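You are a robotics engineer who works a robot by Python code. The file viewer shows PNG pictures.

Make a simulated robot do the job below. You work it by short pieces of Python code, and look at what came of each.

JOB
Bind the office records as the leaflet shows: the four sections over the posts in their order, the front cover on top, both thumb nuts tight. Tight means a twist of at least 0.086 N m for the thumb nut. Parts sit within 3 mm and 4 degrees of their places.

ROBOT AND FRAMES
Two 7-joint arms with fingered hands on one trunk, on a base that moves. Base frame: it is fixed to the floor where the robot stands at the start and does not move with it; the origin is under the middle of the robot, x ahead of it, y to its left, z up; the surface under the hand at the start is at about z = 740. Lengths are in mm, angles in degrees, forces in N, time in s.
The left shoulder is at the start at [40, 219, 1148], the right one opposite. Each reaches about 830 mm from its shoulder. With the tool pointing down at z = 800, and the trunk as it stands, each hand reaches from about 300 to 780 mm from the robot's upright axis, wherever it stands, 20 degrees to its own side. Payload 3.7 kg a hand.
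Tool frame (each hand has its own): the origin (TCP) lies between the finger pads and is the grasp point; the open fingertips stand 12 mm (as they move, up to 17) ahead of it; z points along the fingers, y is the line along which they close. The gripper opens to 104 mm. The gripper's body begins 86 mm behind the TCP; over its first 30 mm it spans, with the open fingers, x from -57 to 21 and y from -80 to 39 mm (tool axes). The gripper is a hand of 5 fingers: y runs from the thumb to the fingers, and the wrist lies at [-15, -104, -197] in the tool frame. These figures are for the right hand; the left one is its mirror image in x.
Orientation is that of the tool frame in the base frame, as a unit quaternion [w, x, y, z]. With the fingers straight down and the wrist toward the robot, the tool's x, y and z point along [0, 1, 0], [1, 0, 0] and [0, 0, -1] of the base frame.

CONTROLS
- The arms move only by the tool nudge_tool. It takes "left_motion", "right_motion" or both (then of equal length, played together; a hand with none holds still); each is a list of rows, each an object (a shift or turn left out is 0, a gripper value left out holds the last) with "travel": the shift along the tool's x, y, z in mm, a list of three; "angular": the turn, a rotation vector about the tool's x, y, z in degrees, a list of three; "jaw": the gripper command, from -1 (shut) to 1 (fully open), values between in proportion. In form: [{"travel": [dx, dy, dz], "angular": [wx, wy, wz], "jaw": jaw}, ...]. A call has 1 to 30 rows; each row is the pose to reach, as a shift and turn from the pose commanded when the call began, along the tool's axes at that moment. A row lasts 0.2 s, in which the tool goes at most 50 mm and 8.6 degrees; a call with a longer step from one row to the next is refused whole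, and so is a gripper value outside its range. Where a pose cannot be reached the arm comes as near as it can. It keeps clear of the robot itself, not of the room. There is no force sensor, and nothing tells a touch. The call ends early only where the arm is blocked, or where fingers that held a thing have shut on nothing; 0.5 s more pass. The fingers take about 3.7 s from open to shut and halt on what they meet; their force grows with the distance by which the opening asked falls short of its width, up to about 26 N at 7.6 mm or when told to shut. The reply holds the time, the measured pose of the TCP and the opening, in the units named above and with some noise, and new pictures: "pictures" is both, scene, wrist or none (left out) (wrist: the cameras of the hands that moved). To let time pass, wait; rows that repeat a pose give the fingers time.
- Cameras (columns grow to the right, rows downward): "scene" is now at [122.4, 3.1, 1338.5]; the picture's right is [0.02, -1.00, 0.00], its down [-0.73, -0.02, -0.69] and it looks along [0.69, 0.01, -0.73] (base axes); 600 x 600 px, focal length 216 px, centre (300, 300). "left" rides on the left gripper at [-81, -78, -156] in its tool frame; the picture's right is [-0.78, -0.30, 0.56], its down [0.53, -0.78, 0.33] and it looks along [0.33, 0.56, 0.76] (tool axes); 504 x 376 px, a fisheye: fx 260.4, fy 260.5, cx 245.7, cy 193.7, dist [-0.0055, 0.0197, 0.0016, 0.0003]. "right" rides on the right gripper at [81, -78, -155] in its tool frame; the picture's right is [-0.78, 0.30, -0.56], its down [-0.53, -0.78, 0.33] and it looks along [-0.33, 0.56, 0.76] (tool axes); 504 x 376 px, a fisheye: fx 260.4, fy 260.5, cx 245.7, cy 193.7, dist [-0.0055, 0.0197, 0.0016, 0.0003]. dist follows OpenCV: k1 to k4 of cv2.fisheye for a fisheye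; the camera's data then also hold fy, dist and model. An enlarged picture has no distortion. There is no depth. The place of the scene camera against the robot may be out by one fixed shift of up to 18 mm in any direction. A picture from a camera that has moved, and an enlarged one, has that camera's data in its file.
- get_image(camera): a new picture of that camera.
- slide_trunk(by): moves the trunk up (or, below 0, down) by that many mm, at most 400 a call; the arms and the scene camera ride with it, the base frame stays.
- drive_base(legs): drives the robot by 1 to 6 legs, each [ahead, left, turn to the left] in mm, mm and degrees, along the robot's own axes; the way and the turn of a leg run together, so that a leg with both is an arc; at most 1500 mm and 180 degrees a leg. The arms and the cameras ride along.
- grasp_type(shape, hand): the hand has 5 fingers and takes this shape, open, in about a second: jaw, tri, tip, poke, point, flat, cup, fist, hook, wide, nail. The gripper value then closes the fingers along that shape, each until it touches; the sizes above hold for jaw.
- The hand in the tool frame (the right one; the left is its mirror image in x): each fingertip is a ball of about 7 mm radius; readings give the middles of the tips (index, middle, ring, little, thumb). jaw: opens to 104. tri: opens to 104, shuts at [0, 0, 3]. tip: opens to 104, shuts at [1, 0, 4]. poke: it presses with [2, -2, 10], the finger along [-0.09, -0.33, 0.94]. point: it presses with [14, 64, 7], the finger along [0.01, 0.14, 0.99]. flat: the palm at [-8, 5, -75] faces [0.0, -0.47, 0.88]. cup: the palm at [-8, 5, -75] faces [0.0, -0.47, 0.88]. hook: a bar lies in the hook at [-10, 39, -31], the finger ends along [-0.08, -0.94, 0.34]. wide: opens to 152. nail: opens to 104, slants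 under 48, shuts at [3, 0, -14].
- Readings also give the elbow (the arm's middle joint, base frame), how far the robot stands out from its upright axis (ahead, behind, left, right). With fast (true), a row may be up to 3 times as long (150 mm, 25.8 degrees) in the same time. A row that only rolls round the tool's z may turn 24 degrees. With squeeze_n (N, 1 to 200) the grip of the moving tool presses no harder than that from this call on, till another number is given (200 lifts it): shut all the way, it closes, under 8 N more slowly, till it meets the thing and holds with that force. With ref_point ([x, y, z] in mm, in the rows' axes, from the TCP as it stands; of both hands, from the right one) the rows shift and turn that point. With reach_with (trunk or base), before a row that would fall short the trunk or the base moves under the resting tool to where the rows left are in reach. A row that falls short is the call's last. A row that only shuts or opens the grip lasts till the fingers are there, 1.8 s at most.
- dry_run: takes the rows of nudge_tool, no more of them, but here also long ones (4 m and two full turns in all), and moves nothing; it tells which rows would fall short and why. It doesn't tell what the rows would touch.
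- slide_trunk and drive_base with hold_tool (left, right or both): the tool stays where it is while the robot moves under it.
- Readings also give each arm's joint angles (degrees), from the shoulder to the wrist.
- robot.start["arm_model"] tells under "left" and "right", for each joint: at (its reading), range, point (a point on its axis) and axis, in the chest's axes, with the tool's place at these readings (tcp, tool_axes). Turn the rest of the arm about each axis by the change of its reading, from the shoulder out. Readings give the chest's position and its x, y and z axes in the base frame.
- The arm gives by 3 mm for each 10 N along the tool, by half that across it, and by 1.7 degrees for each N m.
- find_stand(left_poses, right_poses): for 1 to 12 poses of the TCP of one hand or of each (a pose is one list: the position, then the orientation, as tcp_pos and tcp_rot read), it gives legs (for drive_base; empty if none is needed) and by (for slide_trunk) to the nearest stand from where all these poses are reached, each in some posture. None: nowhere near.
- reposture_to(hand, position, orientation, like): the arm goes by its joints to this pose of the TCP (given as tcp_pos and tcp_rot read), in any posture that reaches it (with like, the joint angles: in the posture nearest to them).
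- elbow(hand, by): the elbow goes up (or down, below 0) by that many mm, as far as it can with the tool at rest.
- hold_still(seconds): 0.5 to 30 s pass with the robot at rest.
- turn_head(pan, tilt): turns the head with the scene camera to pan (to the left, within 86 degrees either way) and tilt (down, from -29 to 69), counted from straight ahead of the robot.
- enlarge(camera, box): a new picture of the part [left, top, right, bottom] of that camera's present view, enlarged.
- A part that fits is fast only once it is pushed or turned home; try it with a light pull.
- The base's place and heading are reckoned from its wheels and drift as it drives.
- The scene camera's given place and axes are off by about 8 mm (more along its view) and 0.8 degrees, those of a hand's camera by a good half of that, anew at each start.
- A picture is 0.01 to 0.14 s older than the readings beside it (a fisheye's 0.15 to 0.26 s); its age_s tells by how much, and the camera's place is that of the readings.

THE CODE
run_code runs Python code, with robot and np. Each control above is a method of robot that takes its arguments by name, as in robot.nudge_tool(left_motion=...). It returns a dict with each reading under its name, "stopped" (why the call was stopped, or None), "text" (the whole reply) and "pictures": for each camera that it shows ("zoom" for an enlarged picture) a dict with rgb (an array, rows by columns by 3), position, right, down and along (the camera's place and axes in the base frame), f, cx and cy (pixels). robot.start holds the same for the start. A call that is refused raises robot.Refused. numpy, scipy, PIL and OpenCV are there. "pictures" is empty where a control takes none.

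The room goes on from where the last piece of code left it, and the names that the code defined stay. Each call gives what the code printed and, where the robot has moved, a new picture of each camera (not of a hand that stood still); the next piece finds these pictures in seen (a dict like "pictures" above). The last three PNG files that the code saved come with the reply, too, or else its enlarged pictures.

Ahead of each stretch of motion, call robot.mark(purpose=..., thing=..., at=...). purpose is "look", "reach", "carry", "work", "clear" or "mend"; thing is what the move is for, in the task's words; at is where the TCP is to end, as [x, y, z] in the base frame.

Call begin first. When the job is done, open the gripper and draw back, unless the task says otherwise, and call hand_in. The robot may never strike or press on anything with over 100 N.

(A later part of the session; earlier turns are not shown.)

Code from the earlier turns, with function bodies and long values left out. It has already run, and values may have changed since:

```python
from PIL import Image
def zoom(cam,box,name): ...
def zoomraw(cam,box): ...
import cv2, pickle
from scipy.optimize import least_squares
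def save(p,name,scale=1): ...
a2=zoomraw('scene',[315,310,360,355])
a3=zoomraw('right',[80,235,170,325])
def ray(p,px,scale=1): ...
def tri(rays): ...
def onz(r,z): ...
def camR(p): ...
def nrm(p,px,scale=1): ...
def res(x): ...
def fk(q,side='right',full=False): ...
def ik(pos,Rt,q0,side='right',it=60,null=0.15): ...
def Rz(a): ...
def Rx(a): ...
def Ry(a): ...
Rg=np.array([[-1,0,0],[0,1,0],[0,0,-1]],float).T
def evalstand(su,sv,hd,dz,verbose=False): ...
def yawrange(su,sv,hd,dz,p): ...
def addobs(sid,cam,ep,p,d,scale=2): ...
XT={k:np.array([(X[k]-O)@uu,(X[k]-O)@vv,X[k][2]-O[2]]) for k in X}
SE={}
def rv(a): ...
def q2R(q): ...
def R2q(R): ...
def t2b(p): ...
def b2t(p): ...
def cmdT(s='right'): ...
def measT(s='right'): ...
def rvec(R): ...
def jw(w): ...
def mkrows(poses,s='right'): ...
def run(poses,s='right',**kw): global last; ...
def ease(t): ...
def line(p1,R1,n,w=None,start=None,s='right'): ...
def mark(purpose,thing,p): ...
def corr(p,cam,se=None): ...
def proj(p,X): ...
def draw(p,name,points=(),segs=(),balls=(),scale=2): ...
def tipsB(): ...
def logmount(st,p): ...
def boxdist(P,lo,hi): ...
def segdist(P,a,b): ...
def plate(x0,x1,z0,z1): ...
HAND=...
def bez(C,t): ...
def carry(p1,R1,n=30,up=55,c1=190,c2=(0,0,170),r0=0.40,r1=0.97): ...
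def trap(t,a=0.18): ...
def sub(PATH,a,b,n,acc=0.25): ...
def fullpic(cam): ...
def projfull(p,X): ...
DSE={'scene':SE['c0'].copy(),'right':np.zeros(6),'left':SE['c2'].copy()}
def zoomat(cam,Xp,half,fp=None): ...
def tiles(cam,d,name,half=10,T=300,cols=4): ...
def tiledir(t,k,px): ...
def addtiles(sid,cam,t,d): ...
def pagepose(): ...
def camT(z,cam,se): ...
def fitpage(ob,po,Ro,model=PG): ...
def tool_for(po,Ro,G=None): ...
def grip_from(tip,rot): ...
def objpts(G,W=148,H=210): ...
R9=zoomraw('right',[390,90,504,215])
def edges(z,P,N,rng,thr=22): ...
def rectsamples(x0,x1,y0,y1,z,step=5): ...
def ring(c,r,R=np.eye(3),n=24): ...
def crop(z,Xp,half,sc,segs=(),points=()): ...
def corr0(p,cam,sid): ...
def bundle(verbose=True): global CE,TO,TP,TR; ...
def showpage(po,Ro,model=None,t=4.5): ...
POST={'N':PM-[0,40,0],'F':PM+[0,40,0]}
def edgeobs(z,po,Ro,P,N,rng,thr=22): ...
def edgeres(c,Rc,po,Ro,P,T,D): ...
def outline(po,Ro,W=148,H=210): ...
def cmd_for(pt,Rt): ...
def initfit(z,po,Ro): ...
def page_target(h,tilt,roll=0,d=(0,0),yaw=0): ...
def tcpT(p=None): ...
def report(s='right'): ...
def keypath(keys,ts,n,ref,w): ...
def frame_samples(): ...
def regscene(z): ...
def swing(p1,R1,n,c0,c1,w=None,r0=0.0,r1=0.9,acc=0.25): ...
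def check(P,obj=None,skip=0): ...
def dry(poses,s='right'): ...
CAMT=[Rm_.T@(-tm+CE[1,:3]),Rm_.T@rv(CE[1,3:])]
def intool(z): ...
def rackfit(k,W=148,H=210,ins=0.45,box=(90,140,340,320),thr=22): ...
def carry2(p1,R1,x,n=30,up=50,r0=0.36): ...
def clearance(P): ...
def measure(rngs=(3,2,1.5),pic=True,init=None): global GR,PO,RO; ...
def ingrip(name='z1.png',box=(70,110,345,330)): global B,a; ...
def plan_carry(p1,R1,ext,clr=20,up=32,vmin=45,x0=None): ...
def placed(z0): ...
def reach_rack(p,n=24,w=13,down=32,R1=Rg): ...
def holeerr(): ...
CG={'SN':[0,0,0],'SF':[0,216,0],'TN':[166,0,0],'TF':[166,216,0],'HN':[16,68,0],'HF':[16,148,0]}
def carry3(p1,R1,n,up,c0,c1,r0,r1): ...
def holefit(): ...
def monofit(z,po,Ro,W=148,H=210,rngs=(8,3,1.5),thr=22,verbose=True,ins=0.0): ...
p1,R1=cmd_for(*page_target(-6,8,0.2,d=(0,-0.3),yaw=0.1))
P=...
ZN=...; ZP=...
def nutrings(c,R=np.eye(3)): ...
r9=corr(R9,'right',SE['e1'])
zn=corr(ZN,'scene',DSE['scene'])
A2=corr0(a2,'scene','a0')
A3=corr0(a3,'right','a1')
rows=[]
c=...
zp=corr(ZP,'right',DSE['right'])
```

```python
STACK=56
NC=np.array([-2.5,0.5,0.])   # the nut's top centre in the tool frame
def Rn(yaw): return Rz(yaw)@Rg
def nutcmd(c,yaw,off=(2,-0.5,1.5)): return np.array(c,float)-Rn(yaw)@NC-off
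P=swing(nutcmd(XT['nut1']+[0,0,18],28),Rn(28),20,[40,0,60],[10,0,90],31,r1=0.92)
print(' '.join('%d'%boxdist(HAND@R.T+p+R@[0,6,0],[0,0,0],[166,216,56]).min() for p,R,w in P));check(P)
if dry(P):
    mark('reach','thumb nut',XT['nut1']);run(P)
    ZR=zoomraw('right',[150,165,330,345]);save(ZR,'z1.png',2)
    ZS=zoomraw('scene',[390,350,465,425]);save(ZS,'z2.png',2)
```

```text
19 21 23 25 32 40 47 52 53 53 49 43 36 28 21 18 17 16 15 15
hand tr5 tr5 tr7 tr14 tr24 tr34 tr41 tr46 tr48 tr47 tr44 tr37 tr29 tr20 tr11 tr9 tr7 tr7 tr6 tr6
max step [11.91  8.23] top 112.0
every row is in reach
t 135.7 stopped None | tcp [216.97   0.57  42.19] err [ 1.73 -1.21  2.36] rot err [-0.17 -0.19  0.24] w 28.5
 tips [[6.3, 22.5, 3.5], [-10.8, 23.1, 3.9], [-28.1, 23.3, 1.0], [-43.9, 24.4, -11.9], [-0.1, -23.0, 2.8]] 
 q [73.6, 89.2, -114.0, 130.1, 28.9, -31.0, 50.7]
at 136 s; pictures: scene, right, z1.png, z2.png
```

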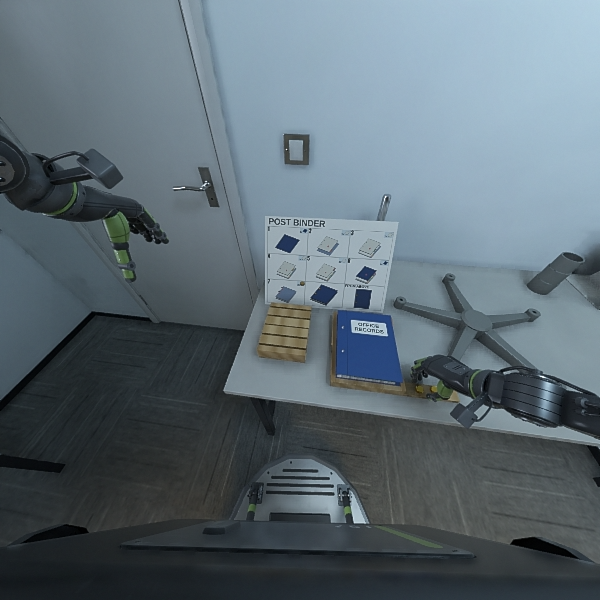

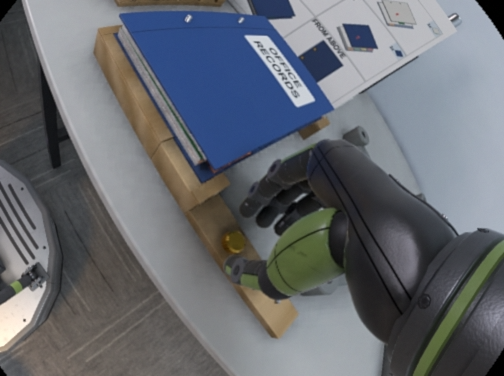

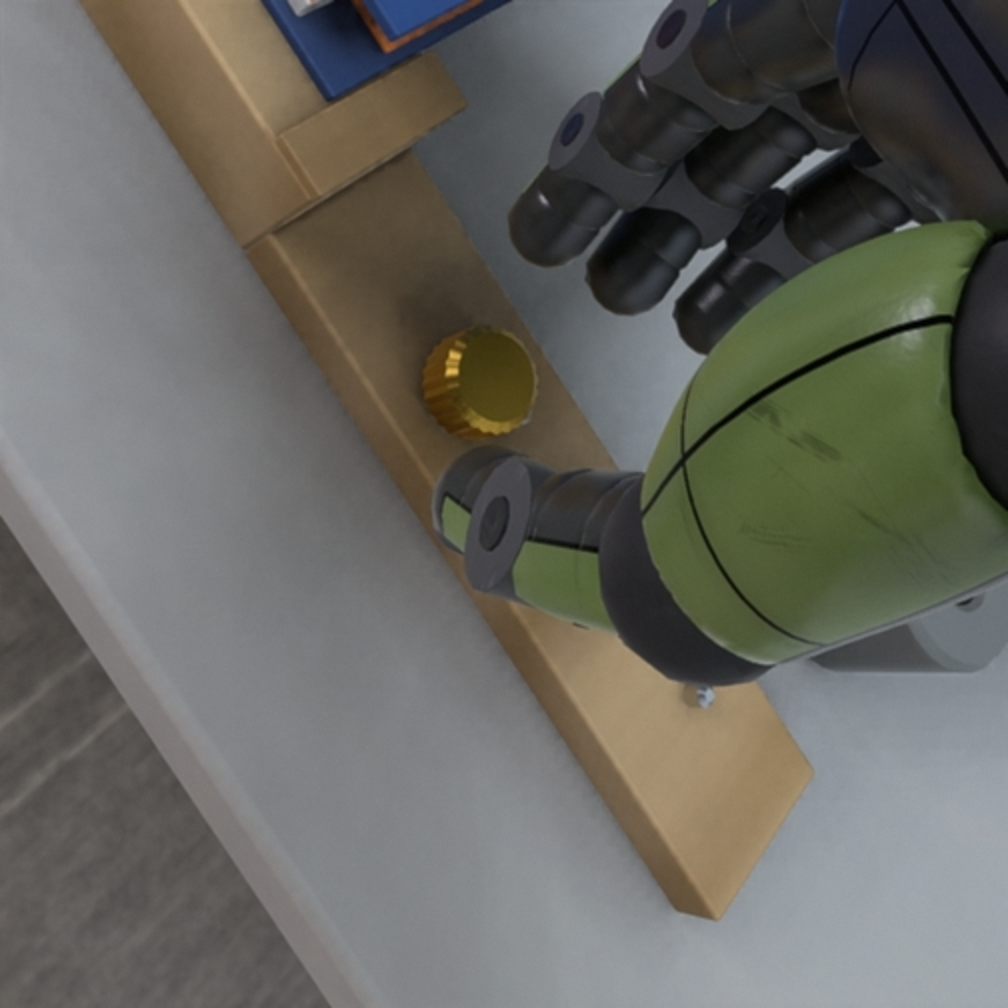

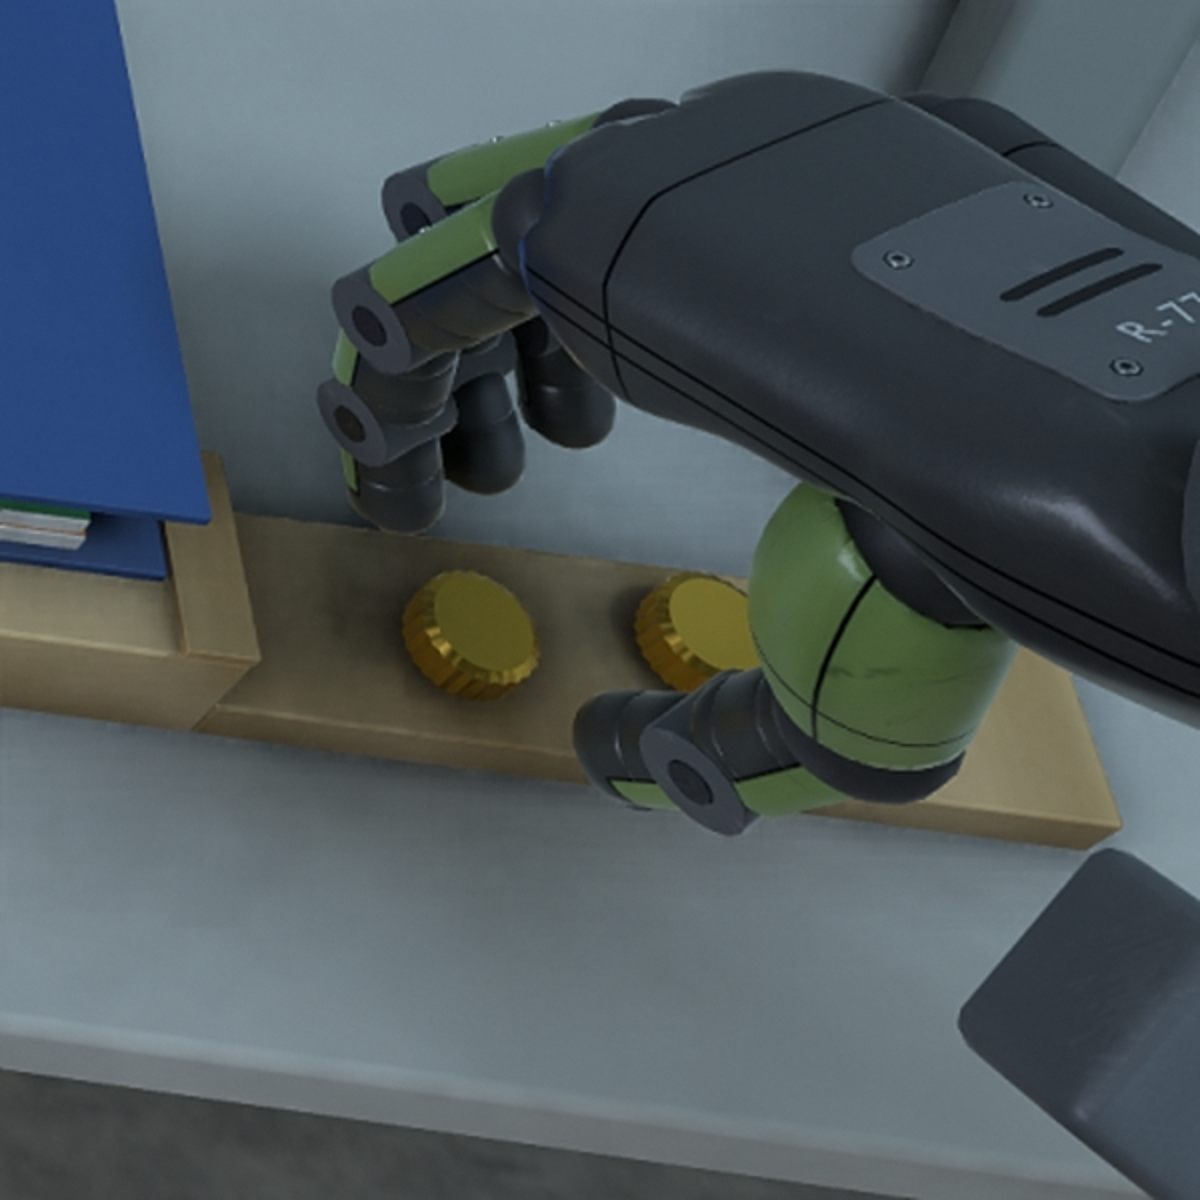

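```python
def pnp(obs,z0,prior=(2,0.4)):
    c0,R0=z0['position'],camR(z0)
    def res(x):
        R=R0@rv(x[3:]);r=[]
        for Xp,d in obs:
            q=R.T@(Xp-c0-x[:3]);r+=list((q-d*np.linalg.norm(q))/0.3)
        return np.r_[r,x[:3]/prior[0],x[3:]/prior[1]]
    s=least_squares(res,np.zeros(6),loss='soft_l1');print('pnp',s.x,'res mm',0.3*np.linalg.norm(s.fun[:-6].reshape(-1,3),axis=1))
    return c0+s.x[:3],R0@rv(s.x[3:])
def withpose(z,c):
    q=dict(z);q['position']=c[0];q['right'],q['down'],q['along']=c[1].T;return q
def toolfromcam(c): R=c[1]@CAMT[1].T;return c[0]-R@CAMT[0],R
zr=corr(ZR,'right');zs=corr(ZS,'scene',DSE['scene'])
e=np.array([(483,622),(165,575),(1122,825)])/2-proj(zs,np.array([XT['nut1'],XT['cNR'],XT['stripNR']]));print(e);zs['cx']+=e[:,0].mean();zs['cy']+=e[:,1].mean()
c=pnp([(XT[k],nrm(ZR,px,2)) for k,px in {'nut1':(497,377),'pin2':(707,694),'stripFR':(813,772),'stripNR':(718,920),'cNR':(332,97)}.items()],zr);zr=withpose(zr,c)
pT,RT=toolfromcam(c);print('tcp',pT,'- cmd',pT-cmdT()[0],rvec(RT@cmdT()[1].T))
for nm,pa,pb in(('index',(551,224),(396,484)),('middle',(627,271),(479,447)),('ring',(714,312),(568,401)),('thumb',(487,502),(628,749)),('IPcap',(494,522),(689,782)),('DIPcap',(573,129),(348,423))):
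    x,e=tri([ray(zr,pa,2),ray(zs,pb,2)]);print(nm,'rel nut',x-XT['nut1'],'tool',RT.T@(x-pT),np.round(e,1))
print('nut in tool',RT.T@(XT['nut1']-pT))
```

```text
[[ 0.07 -0.63]
 [-1.37  0.46]
 [ 1.05  0.14]]
pnp [-1.29 -0.57  2.45 -0.03  0.12 -0.05] res mm [0.37 0.11 0.18 0.16 0.13]
tcp [217.13   0.97  43.04] - cmd [ 1.89 -0.81  3.21] [-0.16 -0.32  0.07]
index rel nut [-17.07  13.67  17.62] tool [ 5.89 20.83  1.96] [0.2 0.2]
middle rel nut [-3.12 21.02 18.91] tool [-9.88 20.74  0.73] [0. 0.]
ring rel nut [11.08 28.98 22.82] tool [-26.17  21.06  -3.12] [0.1 0.1]
thumb rel nut [  9.33 -24.12  17.31] tool [  0.38 -24.94   2.53] [0.4 0.4]
IPcap rel nut [  5.5  -36.8   39.04] tool [  9.65 -34.44 -19.19] [0.3 0.3]
DIPcap rel nut [-28.63  16.72  31.01] tool [ 14.61  28.88 -11.5 ] [0.4 0.4]
nut in tool [-2.67  0.82 19.72]
at 136 s; pictures: none, as the robot has not moved
```

```python
pc,Rc=cmdT();p1=pc+Rc@[-0.5,1.3,21.3]
run(line(p1,Rc,5,25))
ZR=zoomraw('right',[205,190,305,290]);save(ZR,'z3.png',1.2)
run([(p1,Rc,0)],squeeze_n=8)
def nutviews(c=None,half=22):
    global ZR,ZS
    pc,Rc=cmdT();c=pc+Rc@NC+[2,-0.5,2] if c is None else c
    ZR=zoomraw('right',[215,195,295,275]);ZS=zoomat('scene',c,half)
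    g=lambda z,s:cv2.resize((255*(z['rgb']/255.)**0.75).astype('uint8'),None,fx=s,fy=s,interpolation=cv2.INTER_CUBIC)
    Image.fromarray(g(ZR,1.5)).save('z1.png');Image.fromarray(g(ZS,1.25)).save('z2.png')
nutviews()
```

```text
t 137.2 stopped None | tcp [214.4    2.92  21.39] err [-0.67 -0.25  2.86] rot err [-0.03 -0.11  0.24] w 24.6
 tips [[6.3, 17.8, 2.7], [-10.7, 19.5, 3.7], [-29.1, 20.7, -0.4], [-42.4, 22.8, -11.9], [-0.5, -22.4, 4.2]] 
 q [70.9, 86.3, -114.8, 127.4, 21.8, -29.3, 57.3]
t 139.2 stopped None | tcp [215.14   3.44  21.59] err [0.07 0.27 3.06] rot err [0.   0.   0.24] w 5.5
 tips [[6.3, 4.9, 4.0], [-10.8, 6.2, 3.5], [-27.2, -0.1, 0.1], [-44.0, 2.0, -12.1], [1.2, -12.0, 2.6]] 
 q [70.8, 86.3, -114.8, 127.4, 21.5, -29.1, 57.5]
at 139 s; pictures: scene, right, z3.png, z1.png, z2.png
```

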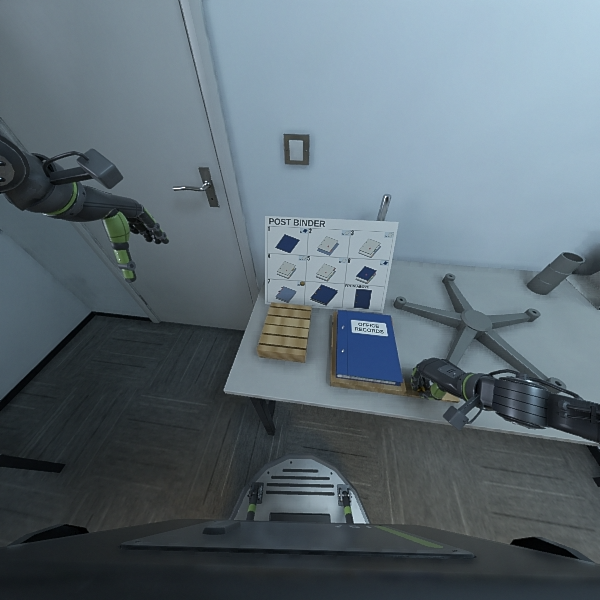

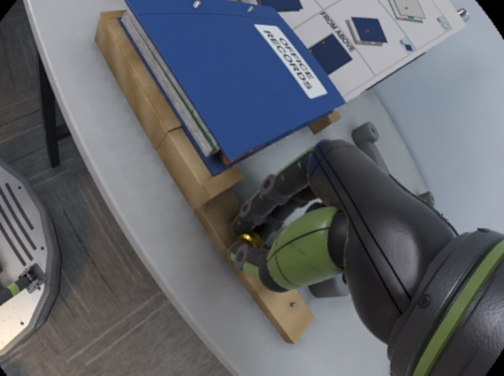

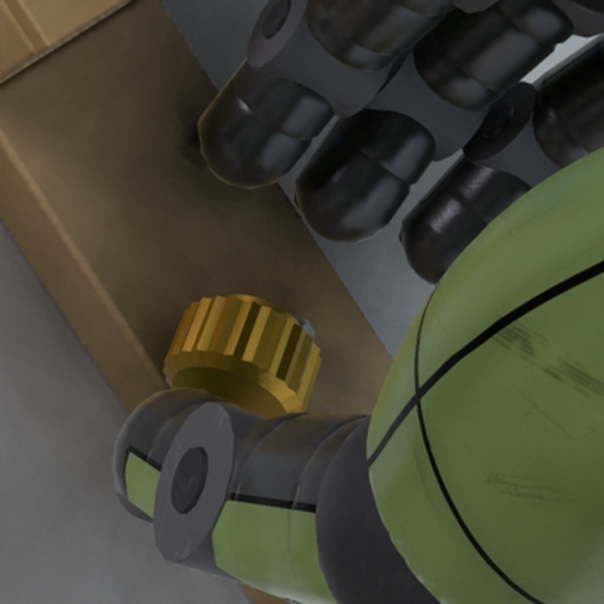

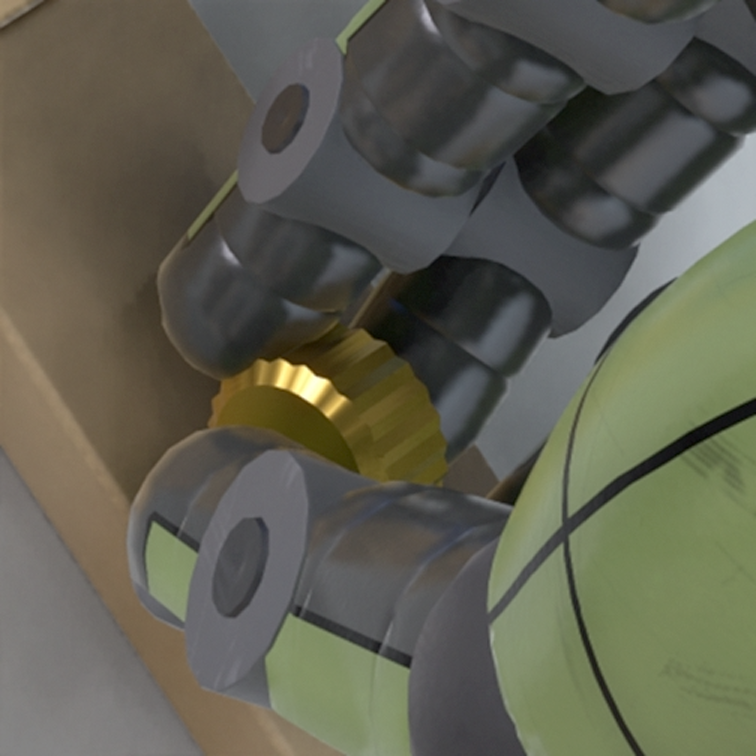

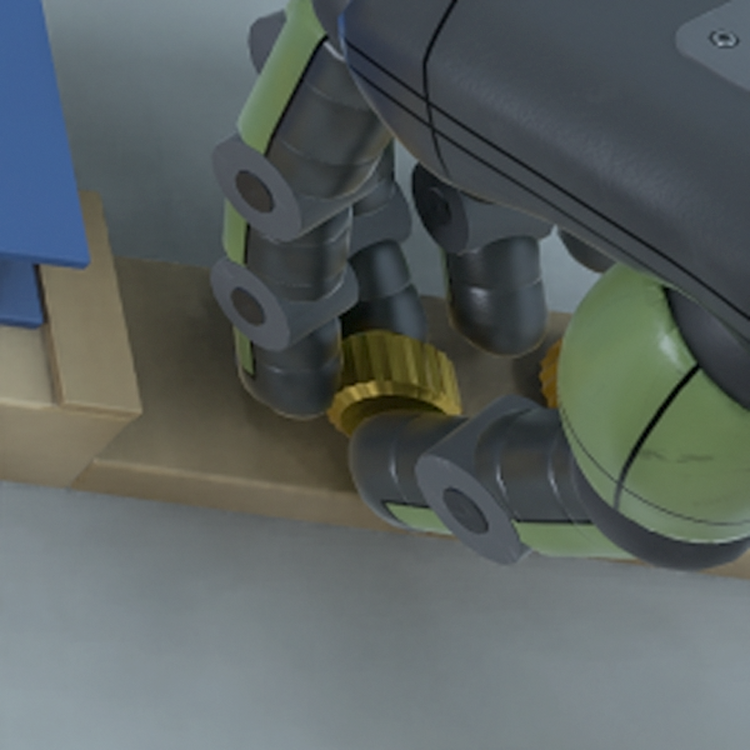

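```python
ZW=zoomraw('right',[150,165,330,345]);zr=corr(ZW,'right');draw(zr,'z1.png',points=[XT[k] for k in('nut1','pin2','stripFR','stripNR','cNR')],scale=2);
```

```text
at 139 s; pictures: z1.png
```

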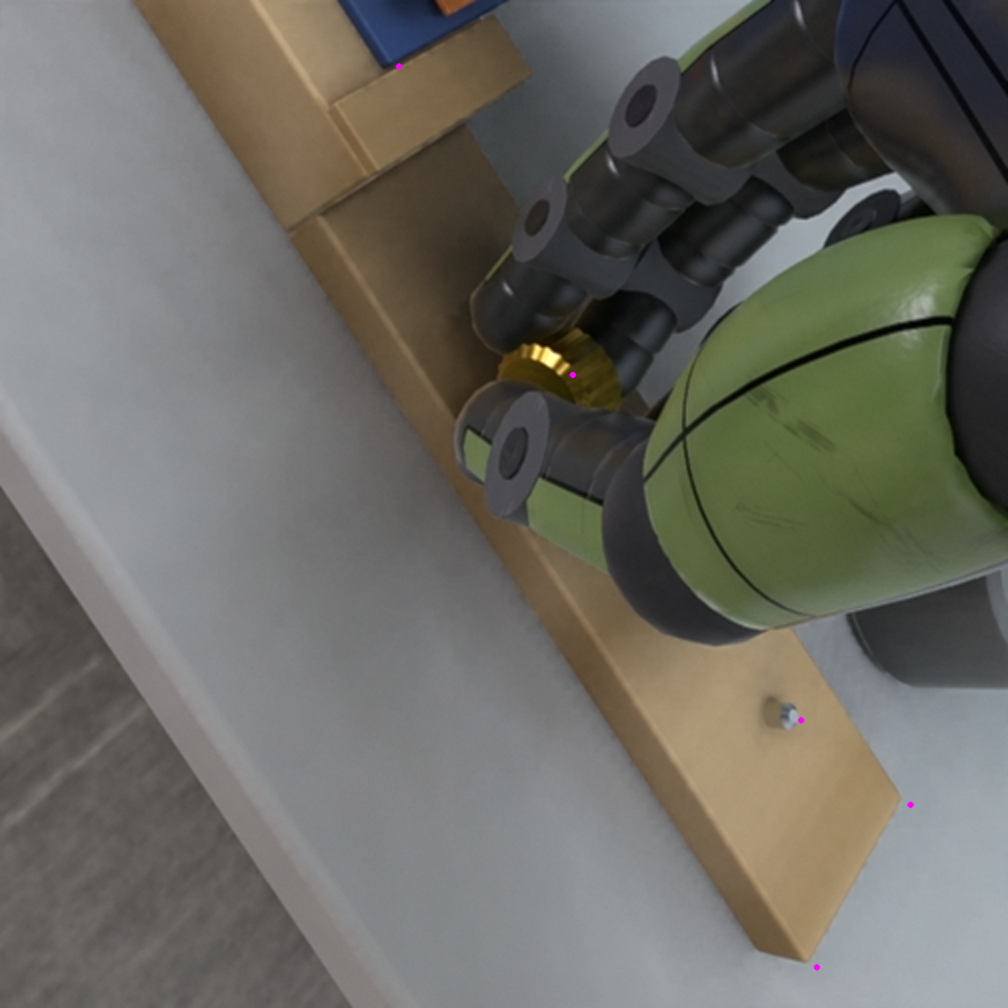

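```python
c=pnp([(XT[k],nrm(ZW,px,2)) for k,px in {'pin2':(791,715),'stripFR':(901,798),'stripNR':(807,962),'cNR':(386,65)}.items()],zr)
pT,RT=toolfromcam(c);print('tcp',pT,'- cmd',pT-cmdT()[0],rvec(RT@cmdT()[1].T),'old nut in tool',RT.T@(XT['nut1']-pT))
z1_=withpose(ZR,c);z2_=corr(ZS,'scene',DSE['scene'])
def fitnut(obs,c0,R0,pr=None):
    "obs: (picture, pixel, depth below top, radius)"
    def res(x):
        R=R0@rv([x[3],x[4],0]);n=R[:,2];r=[]
        for z,px,h,rad in obs:
            o,d=ray(z,px);t=np.linspace(0,2*np.pi,360);Q=c0+x[:3]-n*h+rad*(np.outer(np.cos(t),R[:,0])+np.outer(np.sin(t),R[:,1]))
            r.append(np.linalg.norm(np.cross(Q-o,d),axis=1).min())
        return np.array(r)
    s=least_squares(res,np.zeros(5)+0.01,diff_step=None,x_scale=[1,1,1,5,5]);print('res',s.fun.round(1));return c0+s.x[:3],R0@rv([s.x[3],s.x[4],0])
ob=[(z1_,np.array(p)/1.5,0,7.5) for p in((213,420),(230,394),(260,385),(300,396),(335,425),(360,468))]+[(z2_,np.array(p)/1.25,0,7.5) for p in((341,425),(352,405),(385,395),(420,401),(443,411))]
ob+=[(z1_,np.array(p)/1.5,9,9.4) for p in((345,325),(390,348),(425,388),(445,445))]+[(z2_,np.array(p)/1.25,9,9.4) for p in((345,340),(385,330),(425,341),(452,365))]
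cn,Rn_=fitnut(ob,pT+RT@[-1,-6,2],RT@Rx(105))
print('top centre',cn,'tool',RT.T@(cn-pT),'axis',Rn_[:,2],RT.T@Rn_[:,2])
def nutrings(c,R=np.eye(3)): return ring(c,7.5,R)+ring(c-R[:,2]*1.7,9.4,R)+ring(c-R[:,2]*9,9.4,R)
Image.fromarray(np.hstack([crop(z1_,cn,120,2.5,nutrings(cn,Rn_)),crop(z2_,cn,100,3,nutrings(cn,Rn_))])).save('z1.png')
```

```text
pnp [ 0.73  0.61  0.92 -0.1   0.17  0.22] res mm [0.03 0.14 0.13 0.06]
tcp [215.25   3.26  22.77] - cmd [0.18 0.09 4.24] [ 0.05  0.05 -0.09] old nut in tool [-3.34 -2.17 -0.56]
res [0.3 0.1 0.  0.1 0.2 0.3 0.2 0.1 0.1 0.5 0.3 0.2 0.1 0.1 0.2 0.2 0.4 0.
 0.2]
top centre [220.06  -4.52  23.53] tool [-0.62 -9.12 -0.77] axis [-0.11 -0.98  0.18] [ 0.55 -0.81 -0.18]
at 139 s; pictures: z1.png
```

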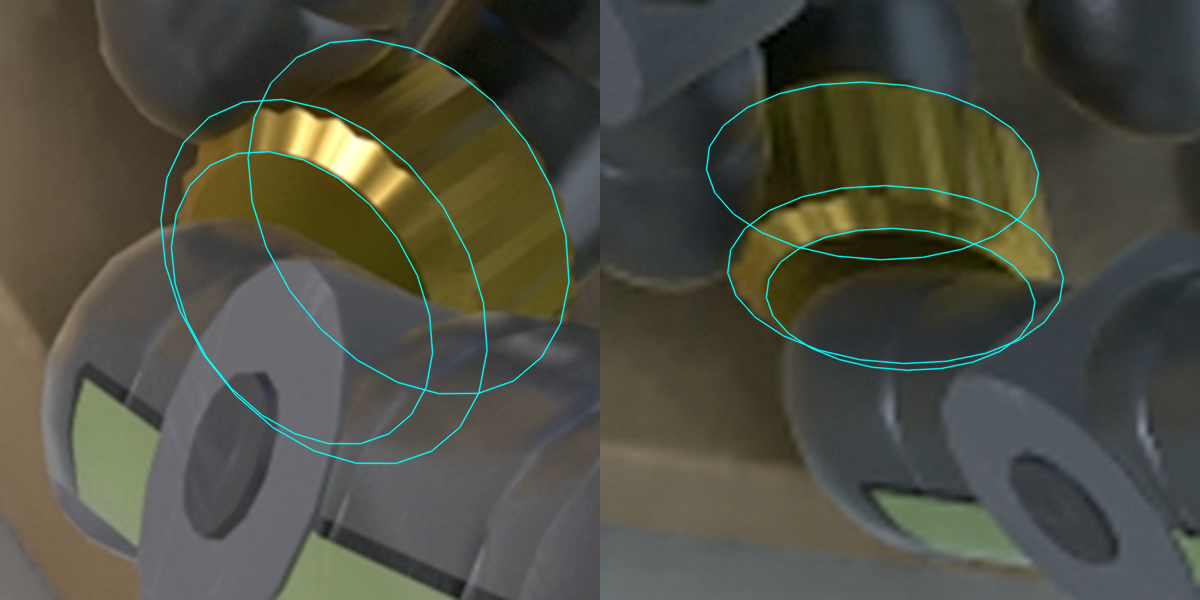

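```python
pc,Rc=cmdT()
P=line(pc+[-8,-3,0.7],Rc,4)
th0=P[-1][0]+Rc@[0.8,-14.5,2.6]
ks=[(12,28,0,0,.3),(17,26.5,0,0,1),(22,23.5,0,.5,2),(27,20,.2,2,3.7),(31,17,.5,4.5,6),(31,15,.8,7.5,8.3),(31,14,1.1,10.5,10.3),(31,14,1.4,13,12.3),(31,14,1.5,14,14)]
for w,y,*d in ks: P.append((th0+d-Rn(y)@[0.5,-(w/2+9.3),2.6],Rn(y),w))
if dry(P):
    mark('mend','thumb nut',P[-1][0]);run(P)
    ZW=zoomraw('right',[150,165,330,345]);zr=corr(ZW,'right');draw(zr,'z1.png',points=[XT[k] for k in('nut2','pin2','stripFR','stripNR','cNR')],scale=2);
    ZS=zoomraw('scene',[392,358,447,413]);save(ZS,'z2.png',1.25)
```

```text
every row is in reach
t 142.7 stopped None | tcp [210.38  26.1   34.99] err [1.22 0.92 1.76] rot err [-0.15 -0.06  0.42] w 32.6
 tips [[6.3, 23.1, 4.4], [-11.1, 23.3, 4.2], [-28.5, 22.7, 0.2], [-43.4, 25.2, -11.8], [-0.3, -23.4, 3.1]] 
 q [76.4, 82.2, -117.5, 129.4, 18.2, -42.3, 74.8]
at 143 s; pictures: scene, right, z1.png, z2.png
```

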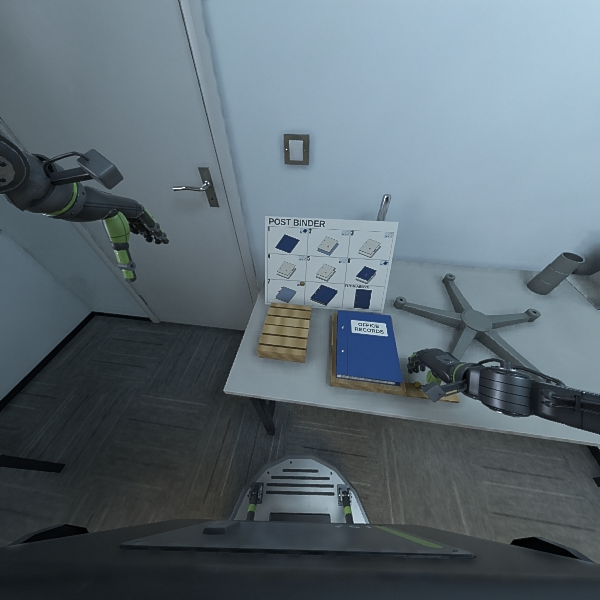

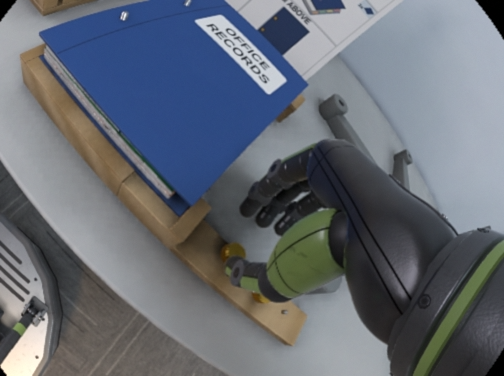

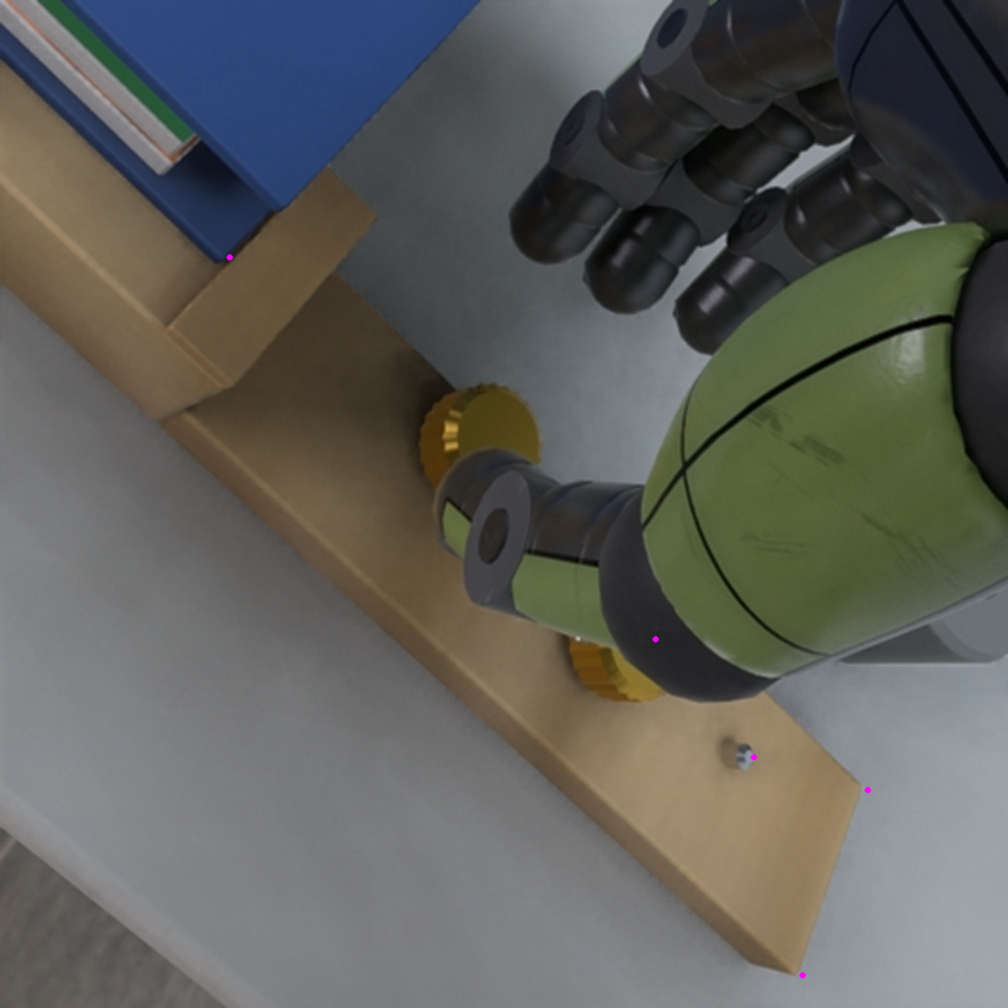

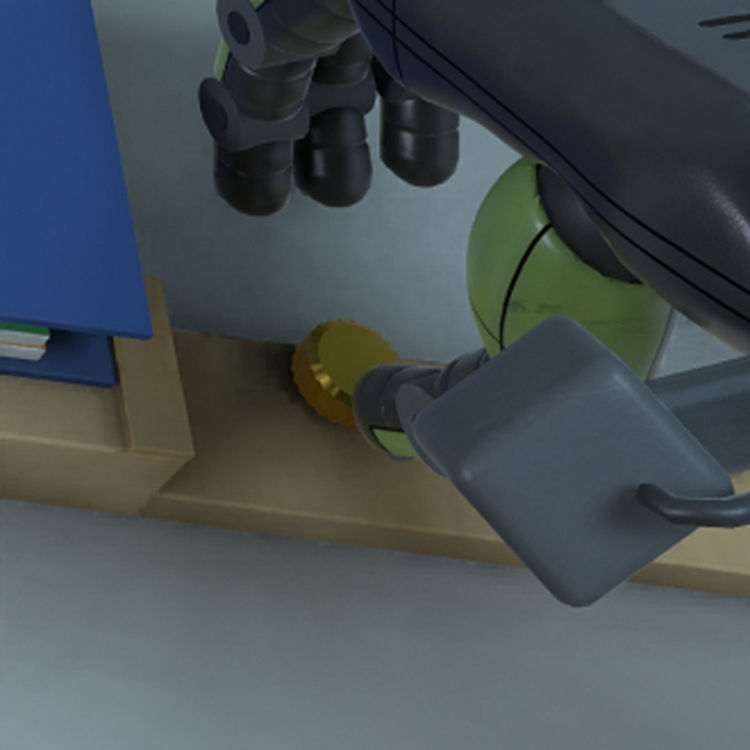

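```python
c=pnp([(XT[k],nrm(ZW,px,2)) for k,px in {'pin2':(747,756),'stripFR':(861,786),'stripNR':(797,974),'cNR':(222,260)}.items()],zr)
pT,RT=toolfromcam(c);print('tcp - cmd',pT-cmdT()[0])
n1,e=tri([ray(withpose(ZW,c),(497,436),2),ray(corr(ZS,'scene',DSE['scene']),(358,363),1.25)]);print(n1,e)
n1=onz(ray(withpose(ZW,c),(497,436),2),23.35);print(n1)
NC=np.array([-2.2,-0.7,0])
pc,Rc=cmdT();p1=nutcmd(n1+[0,0,0.2],14,off=(0.8,0.2,3.2));print(p1)
P=[(np.r_[pc[:2]+(p1-pc)[:2]*ease(i/4),pc[2]+(p1-pc)[2]*ease((i-3)/6)],Rc,36) for i in range(1,10)]
run(P)
ZW=zoomraw('right',[150,165,330,345]);zr=corr(ZW,'right');draw(zr,'z1.png',points=[XT[k] for k in('nut2','pin2','stripFR','stripNR','cNR')],scale=2);
ZS=zoomraw('scene',[392,358,447,413]);save(ZS,'z2.png',1.25)
```

```text
pnp [ 0.02  0.33  0.69 -0.07  0.21  0.18] res mm [0.09 0.3  0.19 0.05]
tcp - cmd [2.49 0.36 1.33]
[215.3   12.82  26.94] [0.22147696665697728, 0.2214769666570293]
[216.84  14.94  23.35]
[213.74  14.89  20.35]
t 144.7 stopped None | tcp [214.    14.49  22.79] err [ 0.27 -0.4   2.44] rot err [-0.21  0.09  0.42] w 36.1
 tips [[5.9, 26.0, 4.2], [-11.0, 25.5, 4.0], [-28.4, 26.7, 0.7], [-42.8, 28.1, -12.1], [0.2, -24.3, 3.3]] 
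 q [73.6, 82.8, -118.1, 129.2, 13.4, -41.1, 77.8]
at 145 s; pictures: scene, right, z1.png, z2.png
```

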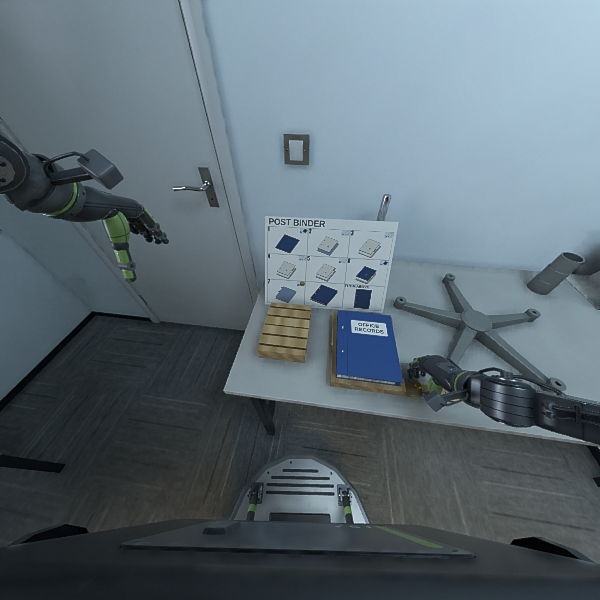

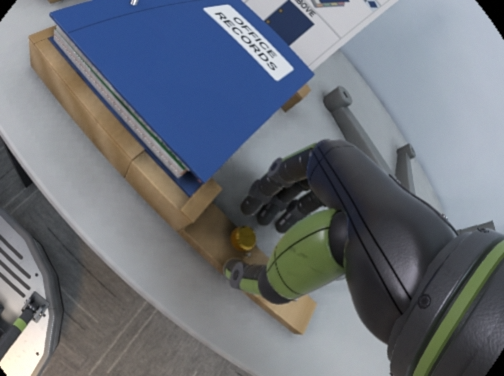

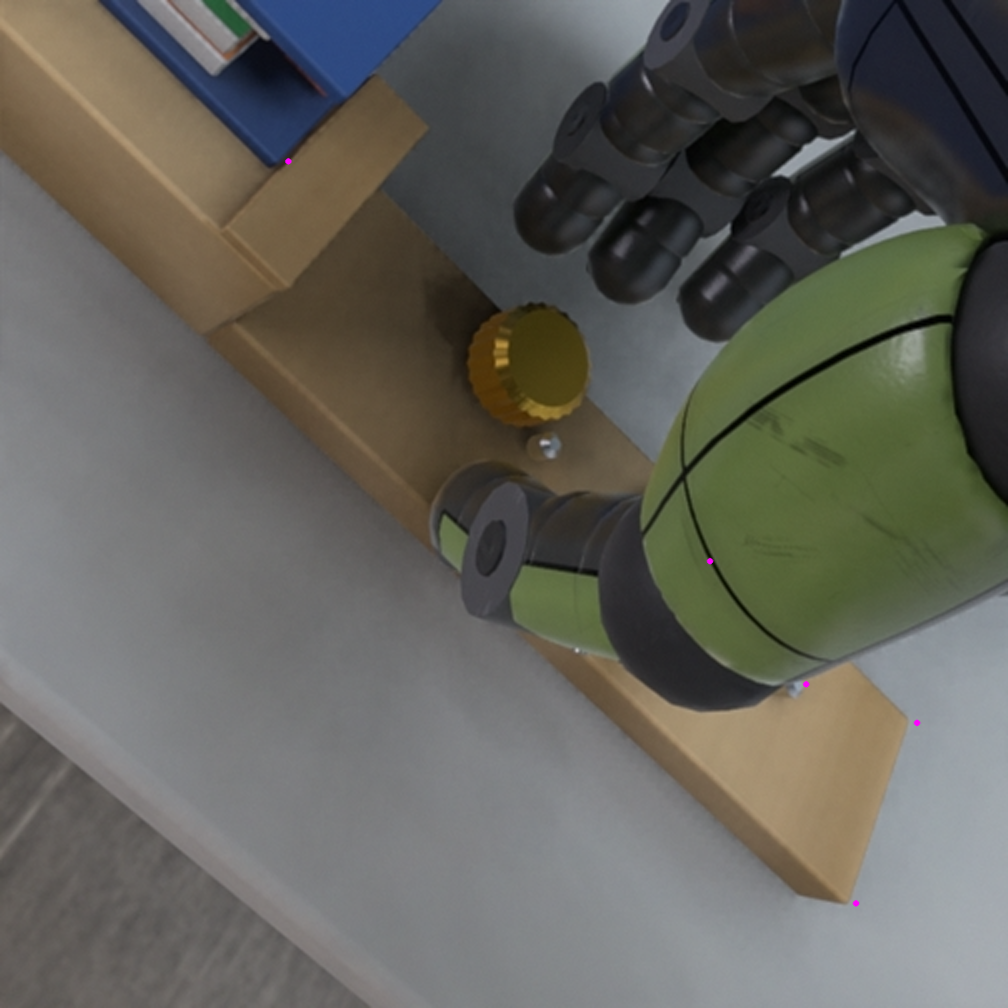

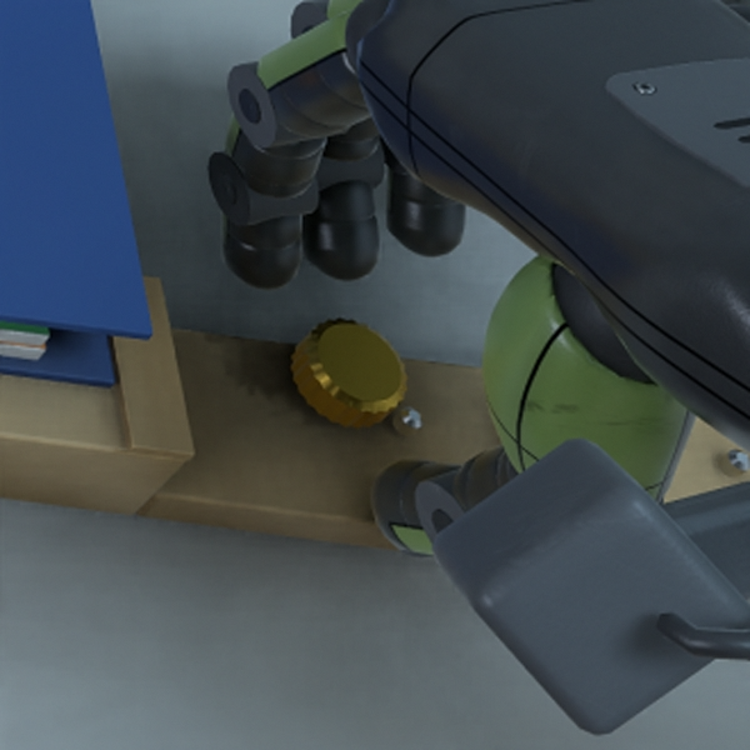

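```python
c=pnp([(XT[k],nrm(ZW,px,2)) for k,px in {'stripFR':(908,719),'stripNR':(848,903),'cNR':(277,163)}.items()]+[(np.array([229,8.3,16.35]),nrm(ZW,(551,445),2))],zr)
pT,RT=toolfromcam(c);print('tcp',pT,'- cmd',pT-cmdT()[0])
zs=corr(ZS,'scene',DSE['scene']);e=np.array([(412,416.5),(741,459),(114,382)])/1.25-proj(zs,np.array([[229,8.3,16.35],XT['pin2'],XT['cNR']]));print(e);zs['cx']+=e[:,0].mean();zs['cy']+=e[:,1].mean()
n1=onz(ray(withpose(ZW,c),(549,357),2),23.35);print(n1,onz(ray(zs,(359,362),1.25),23.35),'in tool',RT.T@(n1-pT))
for nm,pa,pb in(('nut',(549,357),(359,362)),('index',(556,211),(262,251)),('middle',(630,261),(342,242)),('thumb',(484,516),(415,508))):
    x,e=tri([ray(withpose(ZW,c),pa,2),ray(zs,pb,1.25)]);print(nm,x,RT.T@(x-pT),np.round(e,1))
```

```text
pnp [0.75 0.44 0.74 0.01 0.2  0.22] res mm [0.25 0.28 0.19 0.52]
tcp [216.18  14.9   24.19] - cmd [2.44 0.01 3.84]
[[-2.97  0.51]
 [ 0.15  1.18]
 [-1.46  0.32]]
[217.42  14.79  23.35] [217.55  14.67  23.35] in tool [-1.18 -0.41  0.84]
nut [217.11  14.26  24.21] [-0.74 -0.85 -0.03] [0. 0.]
index [204.39  35.68  22.68] [ 6.34 23.03  1.5 ] [0.4 0.4]
middle [219.81  38.96  23.77] [-9.42 22.44  0.42] [0.2 0.2]
thumb [223.28 -10.74  20.38] [ -0.61 -26.6    3.81] [0.4 0.4]
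at 145 s; pictures: none, as the robot has not moved
```

```python
pc,Rc=cmdT();p1=pc+Rc@[0.8,0,0.8]
run([(p1,Rc,30),(p1,Rc,0)],squeeze_n=8);nutviews()
```

```text
t 147.2 stopped None | tcp [214.    13.69  21.19] err [ 1.04 -1.01  1.64] rot err [-0.15 -0.06  0.42] w 10.6
 tips [[5.8, 9.9, 3.8], [-11.2, 8.4, 3.5], [-28.6, 3.2, 1.8], [-43.1, 5.0, -11.8], [0.9, -16.2, 0.9]] 
 q [73.5, 82.6, -118.0, 129.2, 13.1, -41.3, 78.1]
at 147 s; pictures: scene, right, z1.png, z2.png
```

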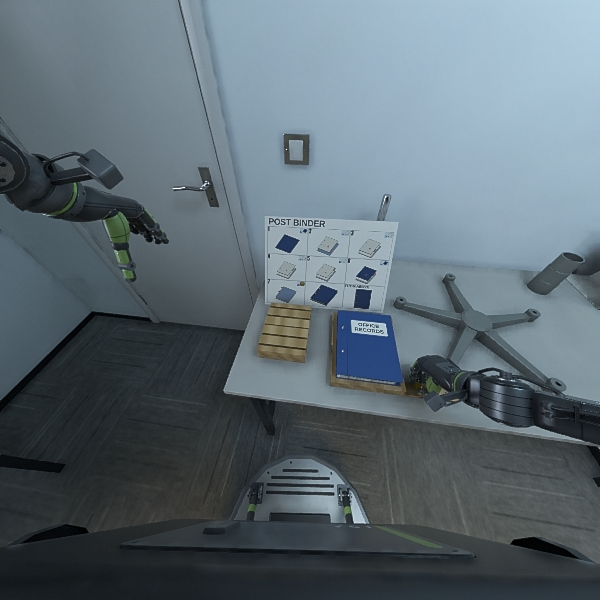

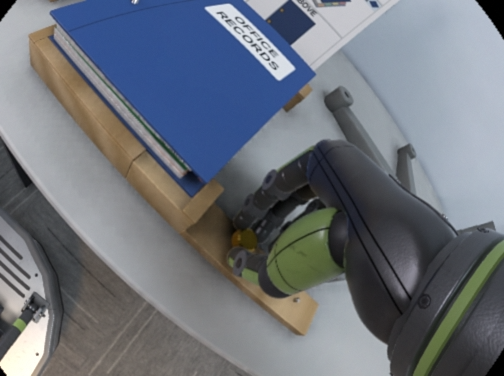

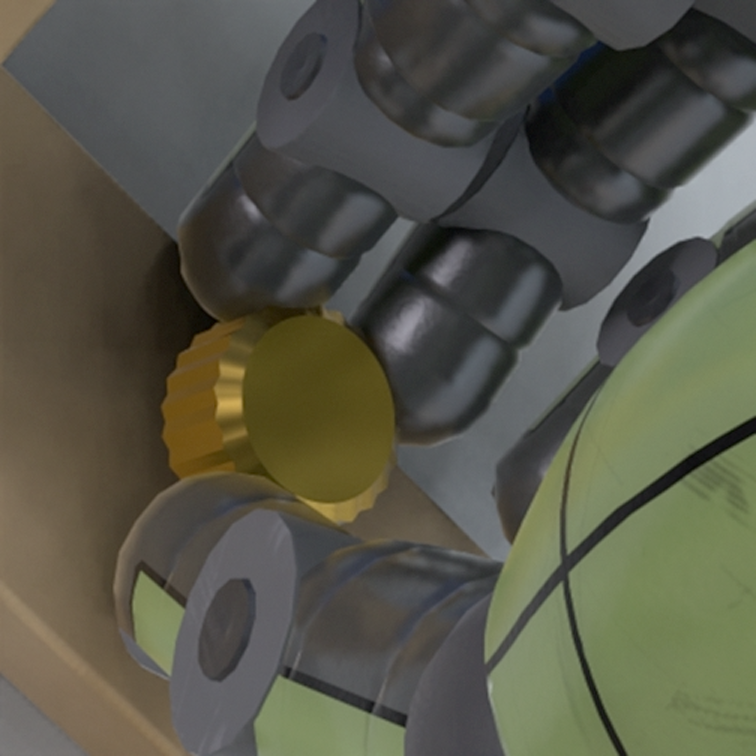

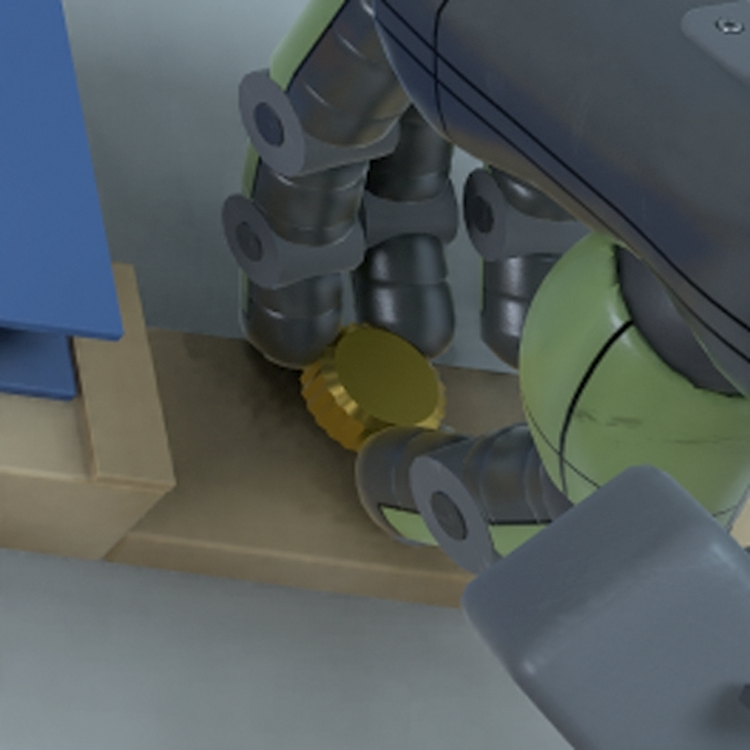

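```python
def circlefit(zs_,c,R,rad=7.5,rngs=(2.5,1.2,0.8),thr=12,zprior=None):
    t=np.linspace(0,2*np.pi,72,endpoint=False);P=np.c_[rad*np.cos(t),rad*np.sin(t),0*t];N=np.stack([P/rad,np.c_[-np.sin(t),np.cos(t),0*t]],1)
    for rng in rngs:
        obs=[(z,edgeobs(z,c,R,P,N,rng,thr)) for z in zs_]
        def res(x):
            r=np.concatenate([edgeres(z['position'],camR(z),c+x[:3],R@rv([x[3],x[4],0]),*o) for z,o in obs])
            return np.r_[r,[(c[2]+x[2]-zprior)*0.03]*30] if zprior is not None else r
        s=least_squares(res,np.zeros(5),loss='cauchy',f_scale=0.06 if rng<2 else 0.3);c,R=c+s.x[:3],R@rv([s.x[3],s.x[4],0])
    print('circle pts',[len(o[0]) for z,o in obs],'median res',np.median(np.abs(s.fun)).round(3));return c,R
def nutinhand(c0=None,zp=None,name='z1.png'):
    z=intool(zoomraw('right',[220,210,280,270]));c,R=circlefit([z],np.array(c0 if c0 is not None else NH[0],float),Rx(180),zprior=zp)
    print('nut in tool',c,'axis lean x,y deg',np.degrees(R[:2,2]));z['rgb']=255*(z['rgb']/255.)**0.75
    if name: draw(z,name,segs=ring(c,7.5,R,48)+ring(c-R[:,2]*9,9.4,R,48),scale=1.2)
    return c,R
o,d=ray(intool(ZR),(320,408),1.5);c0=o+d*(0-o[2])/d[2];print(c0)
NH=nutinhand(c0,name='z3.png')
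NC=NH[0]*[1,1,0] if abs(NH[0][2])<3 else c0
P=swing(nutcmd(POST['N']+[0,0,11.3+9],105),Rn(105),20,[0,0,95],[40,-5,35],None,r0=0.2,r1=0.95)
print(' '.join('%d'%boxdist(HAND@R.T+p,[0,0,0],[166,216,56]).min() for p,R,w in P));check(P);dry(P)
```

```text
[-2.45 -2.12  0.  ]
circle pts [71] median res 0.007
nut in tool [-1.5  -3.04 -1.73] axis lean x,y deg [-1.    0.51]
13 13 15 13 6 5 15 22 28 31 34 35 35 33 30 26 22 18 15 14
hand tr1 tr1 tr5 tr1 tr0 tr5 tr15 tr22 tr28 tr31 tr34 tr35 tr35 tr33 tr29 tr21 tr22 tr13 tr9 tr8
max step [16.93  7.31] top 101.0
every row is in reach
at 147 s; pictures: scene, z3.png
```

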